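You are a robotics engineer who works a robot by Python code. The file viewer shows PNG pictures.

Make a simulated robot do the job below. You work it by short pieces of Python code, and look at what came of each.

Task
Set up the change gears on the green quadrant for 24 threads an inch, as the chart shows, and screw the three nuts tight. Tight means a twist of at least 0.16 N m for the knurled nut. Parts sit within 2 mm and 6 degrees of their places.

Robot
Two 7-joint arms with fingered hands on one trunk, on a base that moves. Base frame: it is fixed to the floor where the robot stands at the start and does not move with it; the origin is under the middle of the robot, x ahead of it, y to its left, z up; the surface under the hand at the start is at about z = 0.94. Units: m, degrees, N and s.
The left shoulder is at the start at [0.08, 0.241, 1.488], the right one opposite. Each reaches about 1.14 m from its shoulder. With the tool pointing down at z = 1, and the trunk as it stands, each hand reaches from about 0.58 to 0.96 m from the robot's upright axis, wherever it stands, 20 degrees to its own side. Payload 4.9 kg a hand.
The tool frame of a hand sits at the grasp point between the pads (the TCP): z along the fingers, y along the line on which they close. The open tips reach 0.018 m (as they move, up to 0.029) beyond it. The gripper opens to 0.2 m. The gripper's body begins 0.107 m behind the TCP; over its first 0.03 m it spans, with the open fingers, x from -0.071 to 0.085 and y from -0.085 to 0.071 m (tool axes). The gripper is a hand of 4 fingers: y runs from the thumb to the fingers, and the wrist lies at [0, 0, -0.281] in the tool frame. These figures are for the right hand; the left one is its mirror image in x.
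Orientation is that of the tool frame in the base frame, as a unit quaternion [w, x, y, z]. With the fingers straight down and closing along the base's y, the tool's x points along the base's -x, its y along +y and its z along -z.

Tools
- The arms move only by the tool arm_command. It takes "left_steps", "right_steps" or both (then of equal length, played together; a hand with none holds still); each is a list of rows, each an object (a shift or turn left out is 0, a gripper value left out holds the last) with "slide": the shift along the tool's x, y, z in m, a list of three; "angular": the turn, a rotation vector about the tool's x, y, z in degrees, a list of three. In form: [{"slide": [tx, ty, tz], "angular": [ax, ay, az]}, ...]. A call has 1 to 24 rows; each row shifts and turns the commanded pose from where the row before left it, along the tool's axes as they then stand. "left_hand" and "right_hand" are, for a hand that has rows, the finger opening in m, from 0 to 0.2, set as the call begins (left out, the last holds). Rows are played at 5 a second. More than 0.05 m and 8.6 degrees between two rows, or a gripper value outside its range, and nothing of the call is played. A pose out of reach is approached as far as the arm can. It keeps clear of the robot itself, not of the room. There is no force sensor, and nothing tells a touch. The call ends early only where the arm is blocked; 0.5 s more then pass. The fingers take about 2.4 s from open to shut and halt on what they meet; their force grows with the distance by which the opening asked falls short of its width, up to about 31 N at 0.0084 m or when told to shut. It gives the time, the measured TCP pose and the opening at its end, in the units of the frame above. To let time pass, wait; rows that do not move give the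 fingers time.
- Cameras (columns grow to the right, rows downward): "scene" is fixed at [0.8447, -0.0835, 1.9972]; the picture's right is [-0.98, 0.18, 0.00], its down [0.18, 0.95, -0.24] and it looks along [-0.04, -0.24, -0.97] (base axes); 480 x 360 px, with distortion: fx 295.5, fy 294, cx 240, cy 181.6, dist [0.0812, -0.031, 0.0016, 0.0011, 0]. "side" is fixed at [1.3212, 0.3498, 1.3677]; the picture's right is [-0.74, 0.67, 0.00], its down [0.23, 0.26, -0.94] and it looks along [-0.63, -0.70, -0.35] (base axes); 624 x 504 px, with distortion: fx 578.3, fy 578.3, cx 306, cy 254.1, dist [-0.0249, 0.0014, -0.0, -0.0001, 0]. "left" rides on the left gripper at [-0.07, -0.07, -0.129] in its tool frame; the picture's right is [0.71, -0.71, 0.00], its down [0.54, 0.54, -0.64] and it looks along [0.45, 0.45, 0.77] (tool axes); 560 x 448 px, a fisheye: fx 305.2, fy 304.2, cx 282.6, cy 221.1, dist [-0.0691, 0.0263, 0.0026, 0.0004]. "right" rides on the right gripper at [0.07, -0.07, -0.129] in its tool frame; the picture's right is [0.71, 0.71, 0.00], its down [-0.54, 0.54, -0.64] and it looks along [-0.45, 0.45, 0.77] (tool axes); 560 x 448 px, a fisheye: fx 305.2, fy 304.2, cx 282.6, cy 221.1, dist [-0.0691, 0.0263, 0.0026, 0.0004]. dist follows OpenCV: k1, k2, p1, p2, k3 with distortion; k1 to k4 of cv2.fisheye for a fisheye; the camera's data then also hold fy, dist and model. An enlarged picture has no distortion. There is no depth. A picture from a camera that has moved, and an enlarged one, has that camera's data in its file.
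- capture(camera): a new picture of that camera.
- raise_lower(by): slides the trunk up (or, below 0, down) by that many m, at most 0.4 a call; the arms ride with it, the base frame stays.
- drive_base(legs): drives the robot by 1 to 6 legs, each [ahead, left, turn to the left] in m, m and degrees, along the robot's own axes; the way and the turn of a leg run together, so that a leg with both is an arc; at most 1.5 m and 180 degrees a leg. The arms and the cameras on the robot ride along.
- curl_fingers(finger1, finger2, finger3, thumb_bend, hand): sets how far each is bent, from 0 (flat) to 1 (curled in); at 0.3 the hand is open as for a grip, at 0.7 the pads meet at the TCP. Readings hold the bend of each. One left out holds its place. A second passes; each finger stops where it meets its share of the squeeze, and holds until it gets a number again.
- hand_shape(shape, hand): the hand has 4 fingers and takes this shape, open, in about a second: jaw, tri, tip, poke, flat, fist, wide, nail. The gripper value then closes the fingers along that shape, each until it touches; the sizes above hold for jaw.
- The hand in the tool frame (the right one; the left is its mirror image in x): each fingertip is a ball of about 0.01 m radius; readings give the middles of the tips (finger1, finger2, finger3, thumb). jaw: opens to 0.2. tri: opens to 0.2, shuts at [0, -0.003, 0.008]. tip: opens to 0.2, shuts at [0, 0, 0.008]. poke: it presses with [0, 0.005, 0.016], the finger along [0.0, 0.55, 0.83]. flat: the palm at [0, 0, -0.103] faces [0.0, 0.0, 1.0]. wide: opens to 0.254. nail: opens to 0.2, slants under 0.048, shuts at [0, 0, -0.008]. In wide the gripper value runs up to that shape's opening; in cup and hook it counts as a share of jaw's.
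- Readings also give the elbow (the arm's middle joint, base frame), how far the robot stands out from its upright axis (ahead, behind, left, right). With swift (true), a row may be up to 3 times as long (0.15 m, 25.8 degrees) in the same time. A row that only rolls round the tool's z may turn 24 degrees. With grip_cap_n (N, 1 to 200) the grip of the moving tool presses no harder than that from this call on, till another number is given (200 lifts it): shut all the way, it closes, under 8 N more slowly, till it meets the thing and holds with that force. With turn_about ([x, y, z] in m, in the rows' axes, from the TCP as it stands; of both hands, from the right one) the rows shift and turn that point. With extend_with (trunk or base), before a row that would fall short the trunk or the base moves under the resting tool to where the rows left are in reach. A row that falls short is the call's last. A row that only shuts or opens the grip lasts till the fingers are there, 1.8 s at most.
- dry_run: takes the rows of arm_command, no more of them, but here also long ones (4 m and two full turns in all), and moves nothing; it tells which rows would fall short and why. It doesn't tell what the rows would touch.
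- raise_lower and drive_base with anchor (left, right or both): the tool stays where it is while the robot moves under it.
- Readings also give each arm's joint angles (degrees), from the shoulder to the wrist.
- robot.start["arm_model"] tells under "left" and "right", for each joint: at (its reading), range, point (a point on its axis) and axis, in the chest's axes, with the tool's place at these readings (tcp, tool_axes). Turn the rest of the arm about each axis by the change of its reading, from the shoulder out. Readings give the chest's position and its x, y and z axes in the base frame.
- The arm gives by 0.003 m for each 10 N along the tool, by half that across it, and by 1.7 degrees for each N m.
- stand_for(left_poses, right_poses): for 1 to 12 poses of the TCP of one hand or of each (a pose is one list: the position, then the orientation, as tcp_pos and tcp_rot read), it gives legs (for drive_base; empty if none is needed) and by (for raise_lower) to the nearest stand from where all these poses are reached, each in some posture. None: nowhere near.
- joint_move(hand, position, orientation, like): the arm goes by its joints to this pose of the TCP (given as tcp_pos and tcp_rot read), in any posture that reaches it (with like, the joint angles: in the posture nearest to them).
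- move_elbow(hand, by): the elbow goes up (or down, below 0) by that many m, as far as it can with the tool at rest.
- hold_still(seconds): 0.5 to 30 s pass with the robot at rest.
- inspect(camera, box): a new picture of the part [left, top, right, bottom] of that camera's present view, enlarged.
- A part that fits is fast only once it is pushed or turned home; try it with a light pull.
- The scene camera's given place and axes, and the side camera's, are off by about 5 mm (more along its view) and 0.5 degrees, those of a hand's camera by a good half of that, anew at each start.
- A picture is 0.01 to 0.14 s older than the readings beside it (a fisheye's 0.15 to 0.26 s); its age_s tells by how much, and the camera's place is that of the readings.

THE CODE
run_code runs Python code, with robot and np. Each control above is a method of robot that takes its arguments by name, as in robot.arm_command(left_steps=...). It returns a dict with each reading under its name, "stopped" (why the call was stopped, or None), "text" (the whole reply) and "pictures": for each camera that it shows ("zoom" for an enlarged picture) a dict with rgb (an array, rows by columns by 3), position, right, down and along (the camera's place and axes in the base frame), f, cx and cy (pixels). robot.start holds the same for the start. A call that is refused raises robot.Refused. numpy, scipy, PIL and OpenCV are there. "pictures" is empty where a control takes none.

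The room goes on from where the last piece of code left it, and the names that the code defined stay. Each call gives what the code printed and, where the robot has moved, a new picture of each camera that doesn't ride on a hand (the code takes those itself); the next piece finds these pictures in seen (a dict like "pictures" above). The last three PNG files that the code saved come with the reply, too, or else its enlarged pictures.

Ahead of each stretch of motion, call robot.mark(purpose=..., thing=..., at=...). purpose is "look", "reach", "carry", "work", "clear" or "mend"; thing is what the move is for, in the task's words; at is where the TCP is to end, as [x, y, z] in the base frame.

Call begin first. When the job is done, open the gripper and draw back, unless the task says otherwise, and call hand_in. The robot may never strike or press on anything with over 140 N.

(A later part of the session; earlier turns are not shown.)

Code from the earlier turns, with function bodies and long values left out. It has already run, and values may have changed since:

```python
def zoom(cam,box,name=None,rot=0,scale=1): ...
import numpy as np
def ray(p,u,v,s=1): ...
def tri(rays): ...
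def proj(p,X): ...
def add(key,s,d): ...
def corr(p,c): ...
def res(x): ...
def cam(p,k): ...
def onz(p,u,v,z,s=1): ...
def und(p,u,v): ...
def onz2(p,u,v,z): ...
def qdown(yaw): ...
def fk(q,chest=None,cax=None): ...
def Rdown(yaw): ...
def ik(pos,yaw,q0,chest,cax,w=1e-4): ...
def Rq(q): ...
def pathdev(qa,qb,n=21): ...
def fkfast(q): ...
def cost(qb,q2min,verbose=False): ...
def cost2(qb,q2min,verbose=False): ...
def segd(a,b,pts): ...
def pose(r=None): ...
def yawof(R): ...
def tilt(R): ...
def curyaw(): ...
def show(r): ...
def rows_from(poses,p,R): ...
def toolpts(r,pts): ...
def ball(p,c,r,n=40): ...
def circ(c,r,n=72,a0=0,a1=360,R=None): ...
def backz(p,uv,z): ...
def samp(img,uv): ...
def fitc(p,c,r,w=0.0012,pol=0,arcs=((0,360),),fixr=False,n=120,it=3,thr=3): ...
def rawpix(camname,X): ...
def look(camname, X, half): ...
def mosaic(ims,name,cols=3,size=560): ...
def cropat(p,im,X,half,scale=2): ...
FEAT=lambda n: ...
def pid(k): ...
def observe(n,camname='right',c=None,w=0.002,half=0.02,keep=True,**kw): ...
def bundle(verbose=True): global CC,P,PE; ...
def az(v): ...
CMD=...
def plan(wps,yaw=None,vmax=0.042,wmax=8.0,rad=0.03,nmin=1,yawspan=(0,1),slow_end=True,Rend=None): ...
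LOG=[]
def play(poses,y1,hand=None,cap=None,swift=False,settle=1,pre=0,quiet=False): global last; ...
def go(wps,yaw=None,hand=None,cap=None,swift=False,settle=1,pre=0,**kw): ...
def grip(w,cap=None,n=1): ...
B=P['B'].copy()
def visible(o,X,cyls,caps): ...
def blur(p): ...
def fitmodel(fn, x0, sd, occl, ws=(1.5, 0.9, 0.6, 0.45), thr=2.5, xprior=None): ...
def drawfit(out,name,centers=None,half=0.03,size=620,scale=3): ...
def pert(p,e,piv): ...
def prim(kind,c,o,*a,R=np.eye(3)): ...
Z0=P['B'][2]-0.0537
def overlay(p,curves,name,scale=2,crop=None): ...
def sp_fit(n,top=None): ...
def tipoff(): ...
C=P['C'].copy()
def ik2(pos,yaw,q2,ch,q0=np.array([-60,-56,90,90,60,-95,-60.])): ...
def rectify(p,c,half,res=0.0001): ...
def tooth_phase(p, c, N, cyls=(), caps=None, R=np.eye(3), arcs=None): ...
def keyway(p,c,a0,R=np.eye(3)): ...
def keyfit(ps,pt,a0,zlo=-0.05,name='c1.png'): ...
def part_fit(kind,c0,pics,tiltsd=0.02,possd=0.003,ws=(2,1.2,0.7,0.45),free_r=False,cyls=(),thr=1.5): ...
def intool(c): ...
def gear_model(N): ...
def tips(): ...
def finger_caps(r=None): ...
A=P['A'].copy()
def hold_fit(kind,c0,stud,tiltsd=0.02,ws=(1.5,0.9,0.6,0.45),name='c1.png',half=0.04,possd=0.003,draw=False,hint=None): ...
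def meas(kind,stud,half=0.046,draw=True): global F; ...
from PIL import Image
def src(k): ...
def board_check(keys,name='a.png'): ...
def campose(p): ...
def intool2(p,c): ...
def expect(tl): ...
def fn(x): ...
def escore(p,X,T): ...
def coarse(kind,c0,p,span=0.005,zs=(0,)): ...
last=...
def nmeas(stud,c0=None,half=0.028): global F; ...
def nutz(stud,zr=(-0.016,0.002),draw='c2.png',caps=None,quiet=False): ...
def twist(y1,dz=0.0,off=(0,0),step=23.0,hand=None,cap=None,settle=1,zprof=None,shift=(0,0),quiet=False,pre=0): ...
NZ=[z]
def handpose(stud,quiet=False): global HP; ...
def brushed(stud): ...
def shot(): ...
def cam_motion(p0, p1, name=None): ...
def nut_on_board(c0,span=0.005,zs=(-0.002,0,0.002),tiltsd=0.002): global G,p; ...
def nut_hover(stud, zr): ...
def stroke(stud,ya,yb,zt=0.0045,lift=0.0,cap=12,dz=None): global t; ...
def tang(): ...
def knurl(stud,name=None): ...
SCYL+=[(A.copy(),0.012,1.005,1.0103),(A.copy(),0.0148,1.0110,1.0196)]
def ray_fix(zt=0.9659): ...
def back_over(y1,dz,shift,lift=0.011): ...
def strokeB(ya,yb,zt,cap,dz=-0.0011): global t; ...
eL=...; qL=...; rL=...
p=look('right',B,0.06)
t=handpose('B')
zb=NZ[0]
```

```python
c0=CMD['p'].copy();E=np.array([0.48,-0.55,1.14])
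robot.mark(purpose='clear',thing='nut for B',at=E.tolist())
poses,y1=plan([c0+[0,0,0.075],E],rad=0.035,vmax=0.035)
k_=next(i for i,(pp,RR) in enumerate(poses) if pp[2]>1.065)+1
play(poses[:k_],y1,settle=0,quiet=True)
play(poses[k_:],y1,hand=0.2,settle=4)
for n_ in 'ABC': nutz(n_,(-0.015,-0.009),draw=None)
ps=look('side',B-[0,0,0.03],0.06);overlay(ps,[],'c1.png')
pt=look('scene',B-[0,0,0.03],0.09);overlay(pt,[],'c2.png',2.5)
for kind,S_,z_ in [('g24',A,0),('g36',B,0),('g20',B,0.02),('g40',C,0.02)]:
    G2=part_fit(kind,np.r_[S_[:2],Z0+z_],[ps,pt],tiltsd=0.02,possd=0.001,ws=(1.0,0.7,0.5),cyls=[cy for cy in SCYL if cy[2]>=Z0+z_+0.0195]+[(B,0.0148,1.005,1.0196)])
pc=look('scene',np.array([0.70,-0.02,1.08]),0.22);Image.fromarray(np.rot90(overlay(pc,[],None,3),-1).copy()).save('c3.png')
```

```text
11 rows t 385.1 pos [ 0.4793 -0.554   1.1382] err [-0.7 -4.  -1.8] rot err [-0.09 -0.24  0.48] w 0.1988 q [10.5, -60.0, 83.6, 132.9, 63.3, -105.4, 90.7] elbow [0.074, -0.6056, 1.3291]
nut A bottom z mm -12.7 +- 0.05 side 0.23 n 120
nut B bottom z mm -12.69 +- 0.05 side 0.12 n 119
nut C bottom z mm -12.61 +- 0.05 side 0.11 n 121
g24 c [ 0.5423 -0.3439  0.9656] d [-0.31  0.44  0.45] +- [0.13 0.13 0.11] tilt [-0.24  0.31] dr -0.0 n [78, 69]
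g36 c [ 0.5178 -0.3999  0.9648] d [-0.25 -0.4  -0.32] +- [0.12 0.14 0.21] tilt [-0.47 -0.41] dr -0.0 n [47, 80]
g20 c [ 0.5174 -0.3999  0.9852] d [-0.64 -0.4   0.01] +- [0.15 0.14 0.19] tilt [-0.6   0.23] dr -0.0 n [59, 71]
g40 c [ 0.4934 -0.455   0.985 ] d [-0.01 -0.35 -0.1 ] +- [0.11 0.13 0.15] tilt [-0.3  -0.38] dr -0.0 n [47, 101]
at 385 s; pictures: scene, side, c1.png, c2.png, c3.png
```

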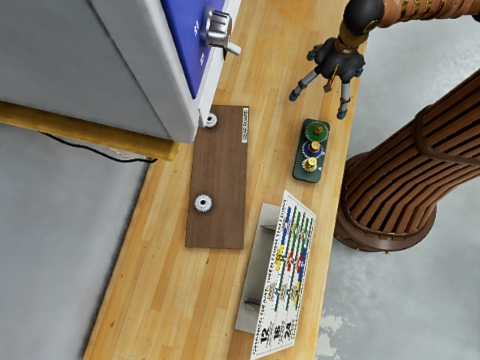

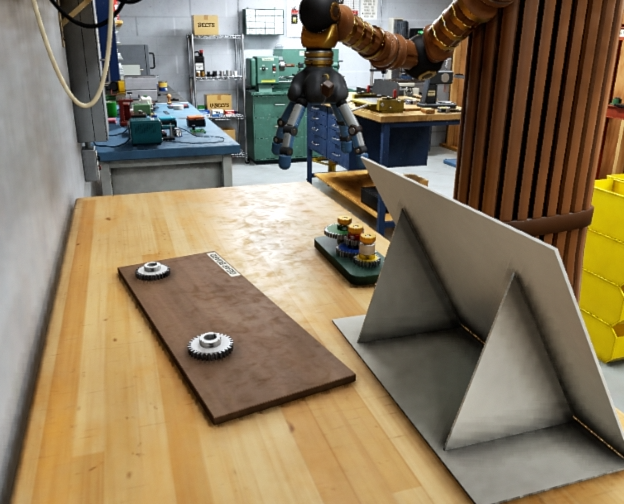

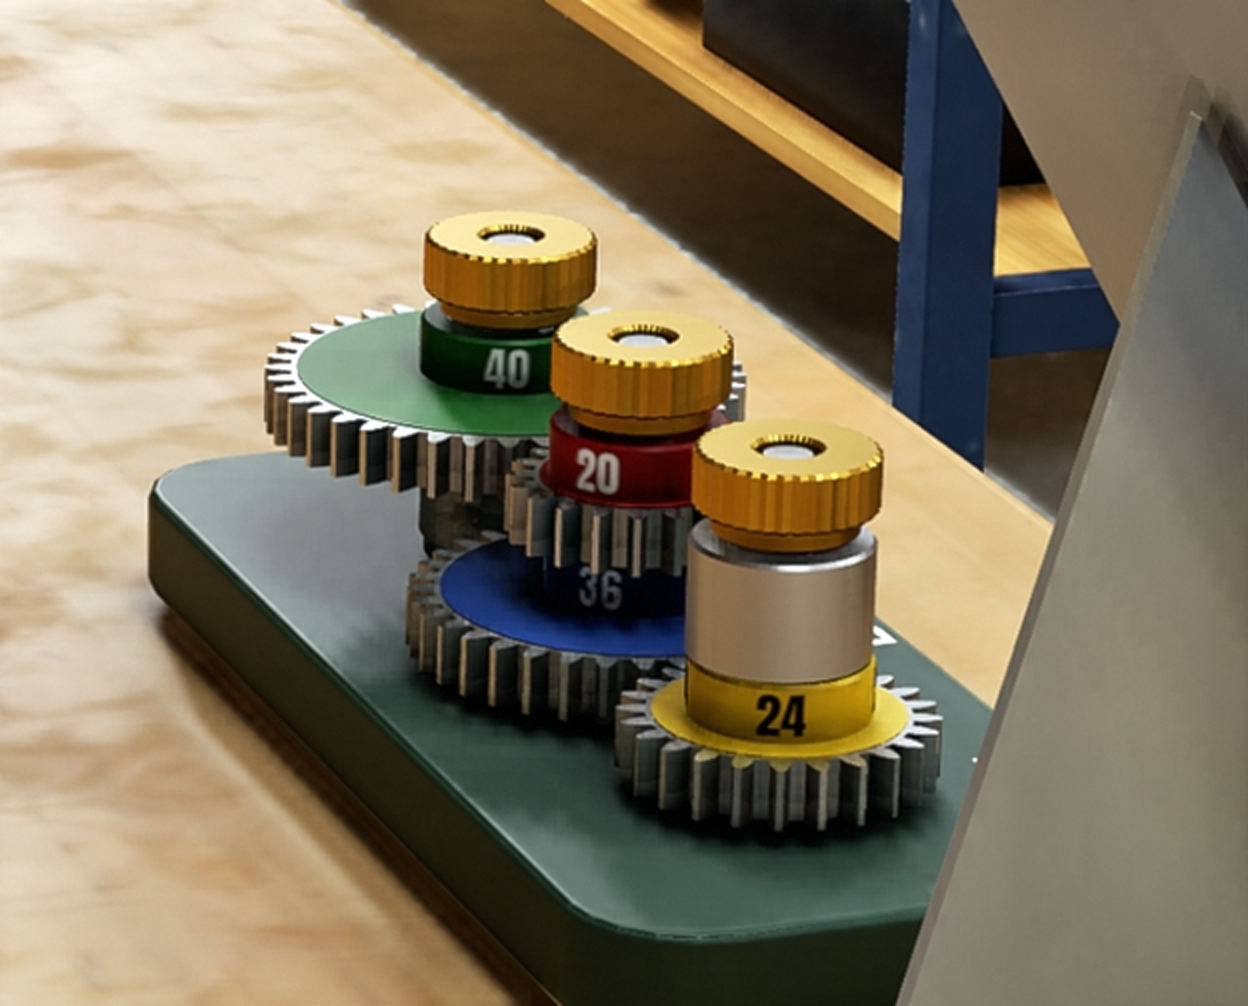

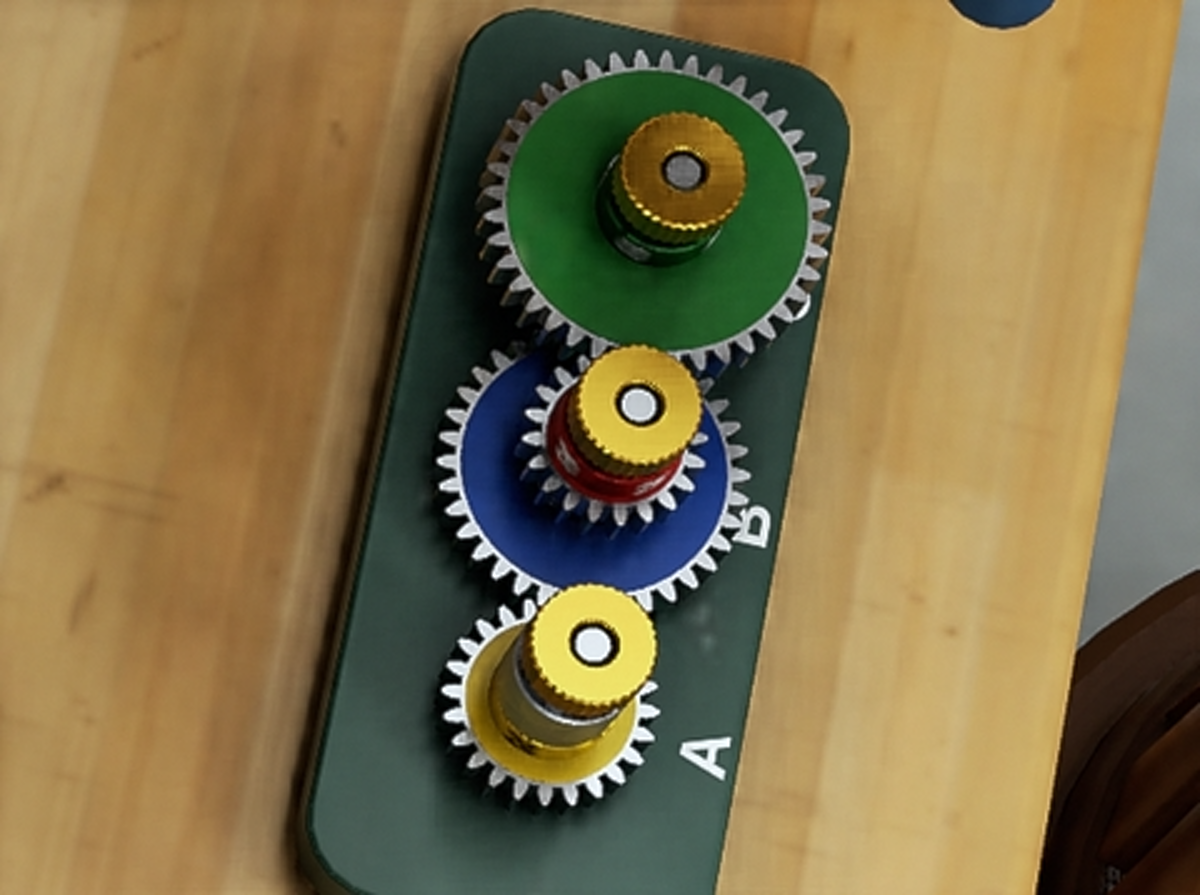

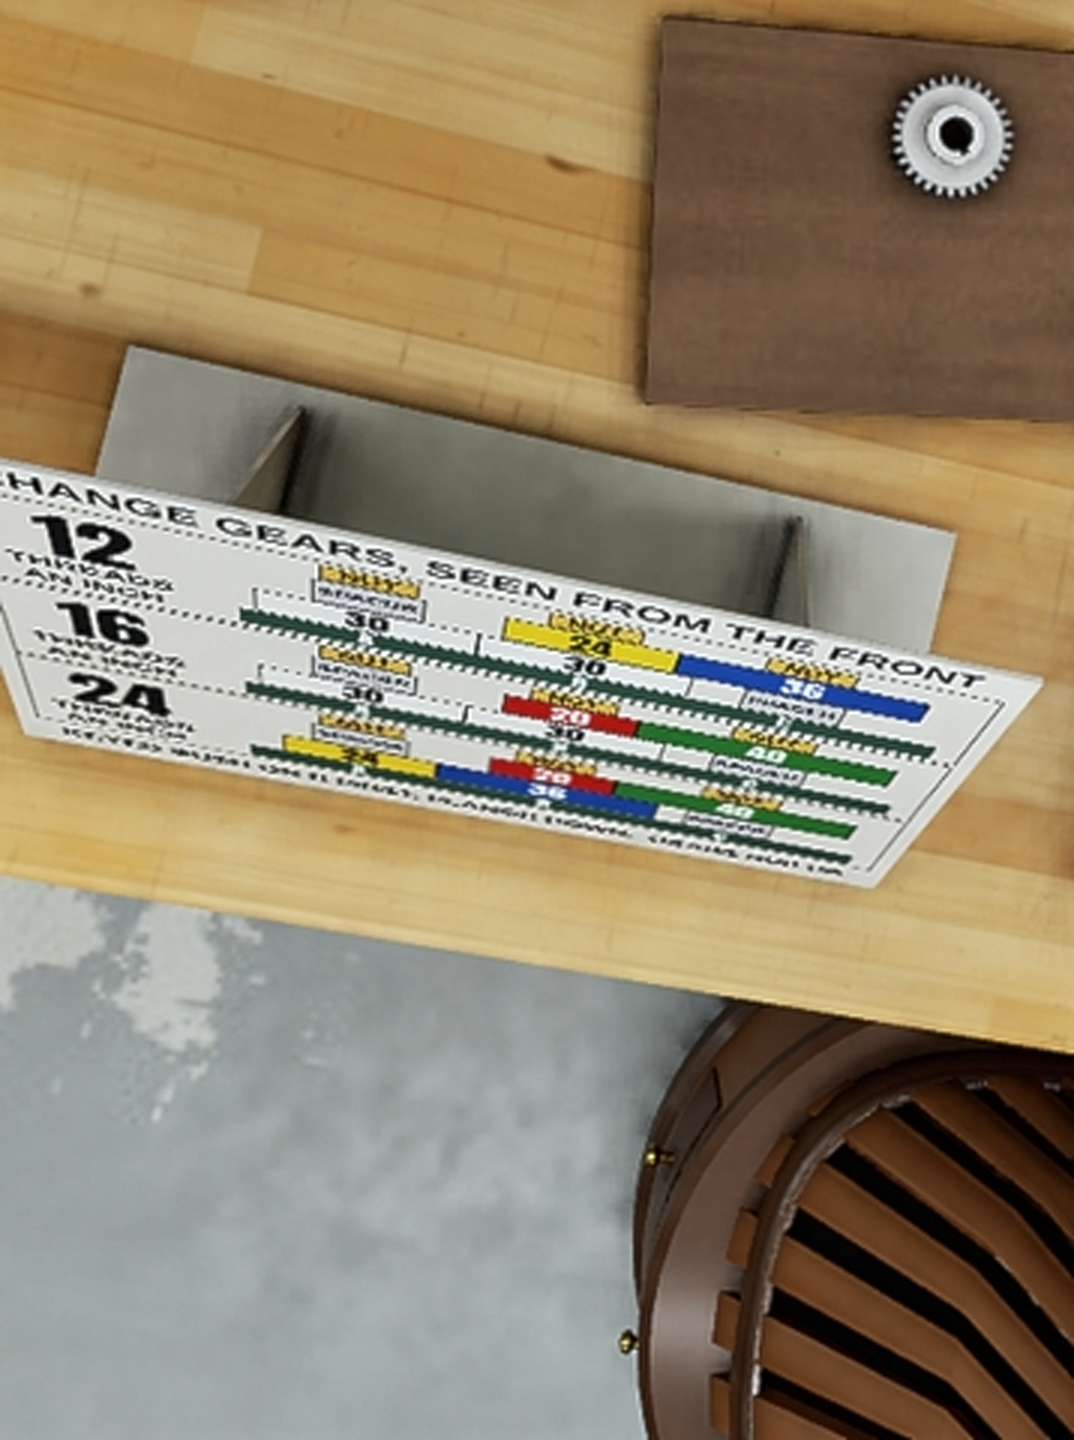

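Request:
hand_in()

```text
Handed in.
```

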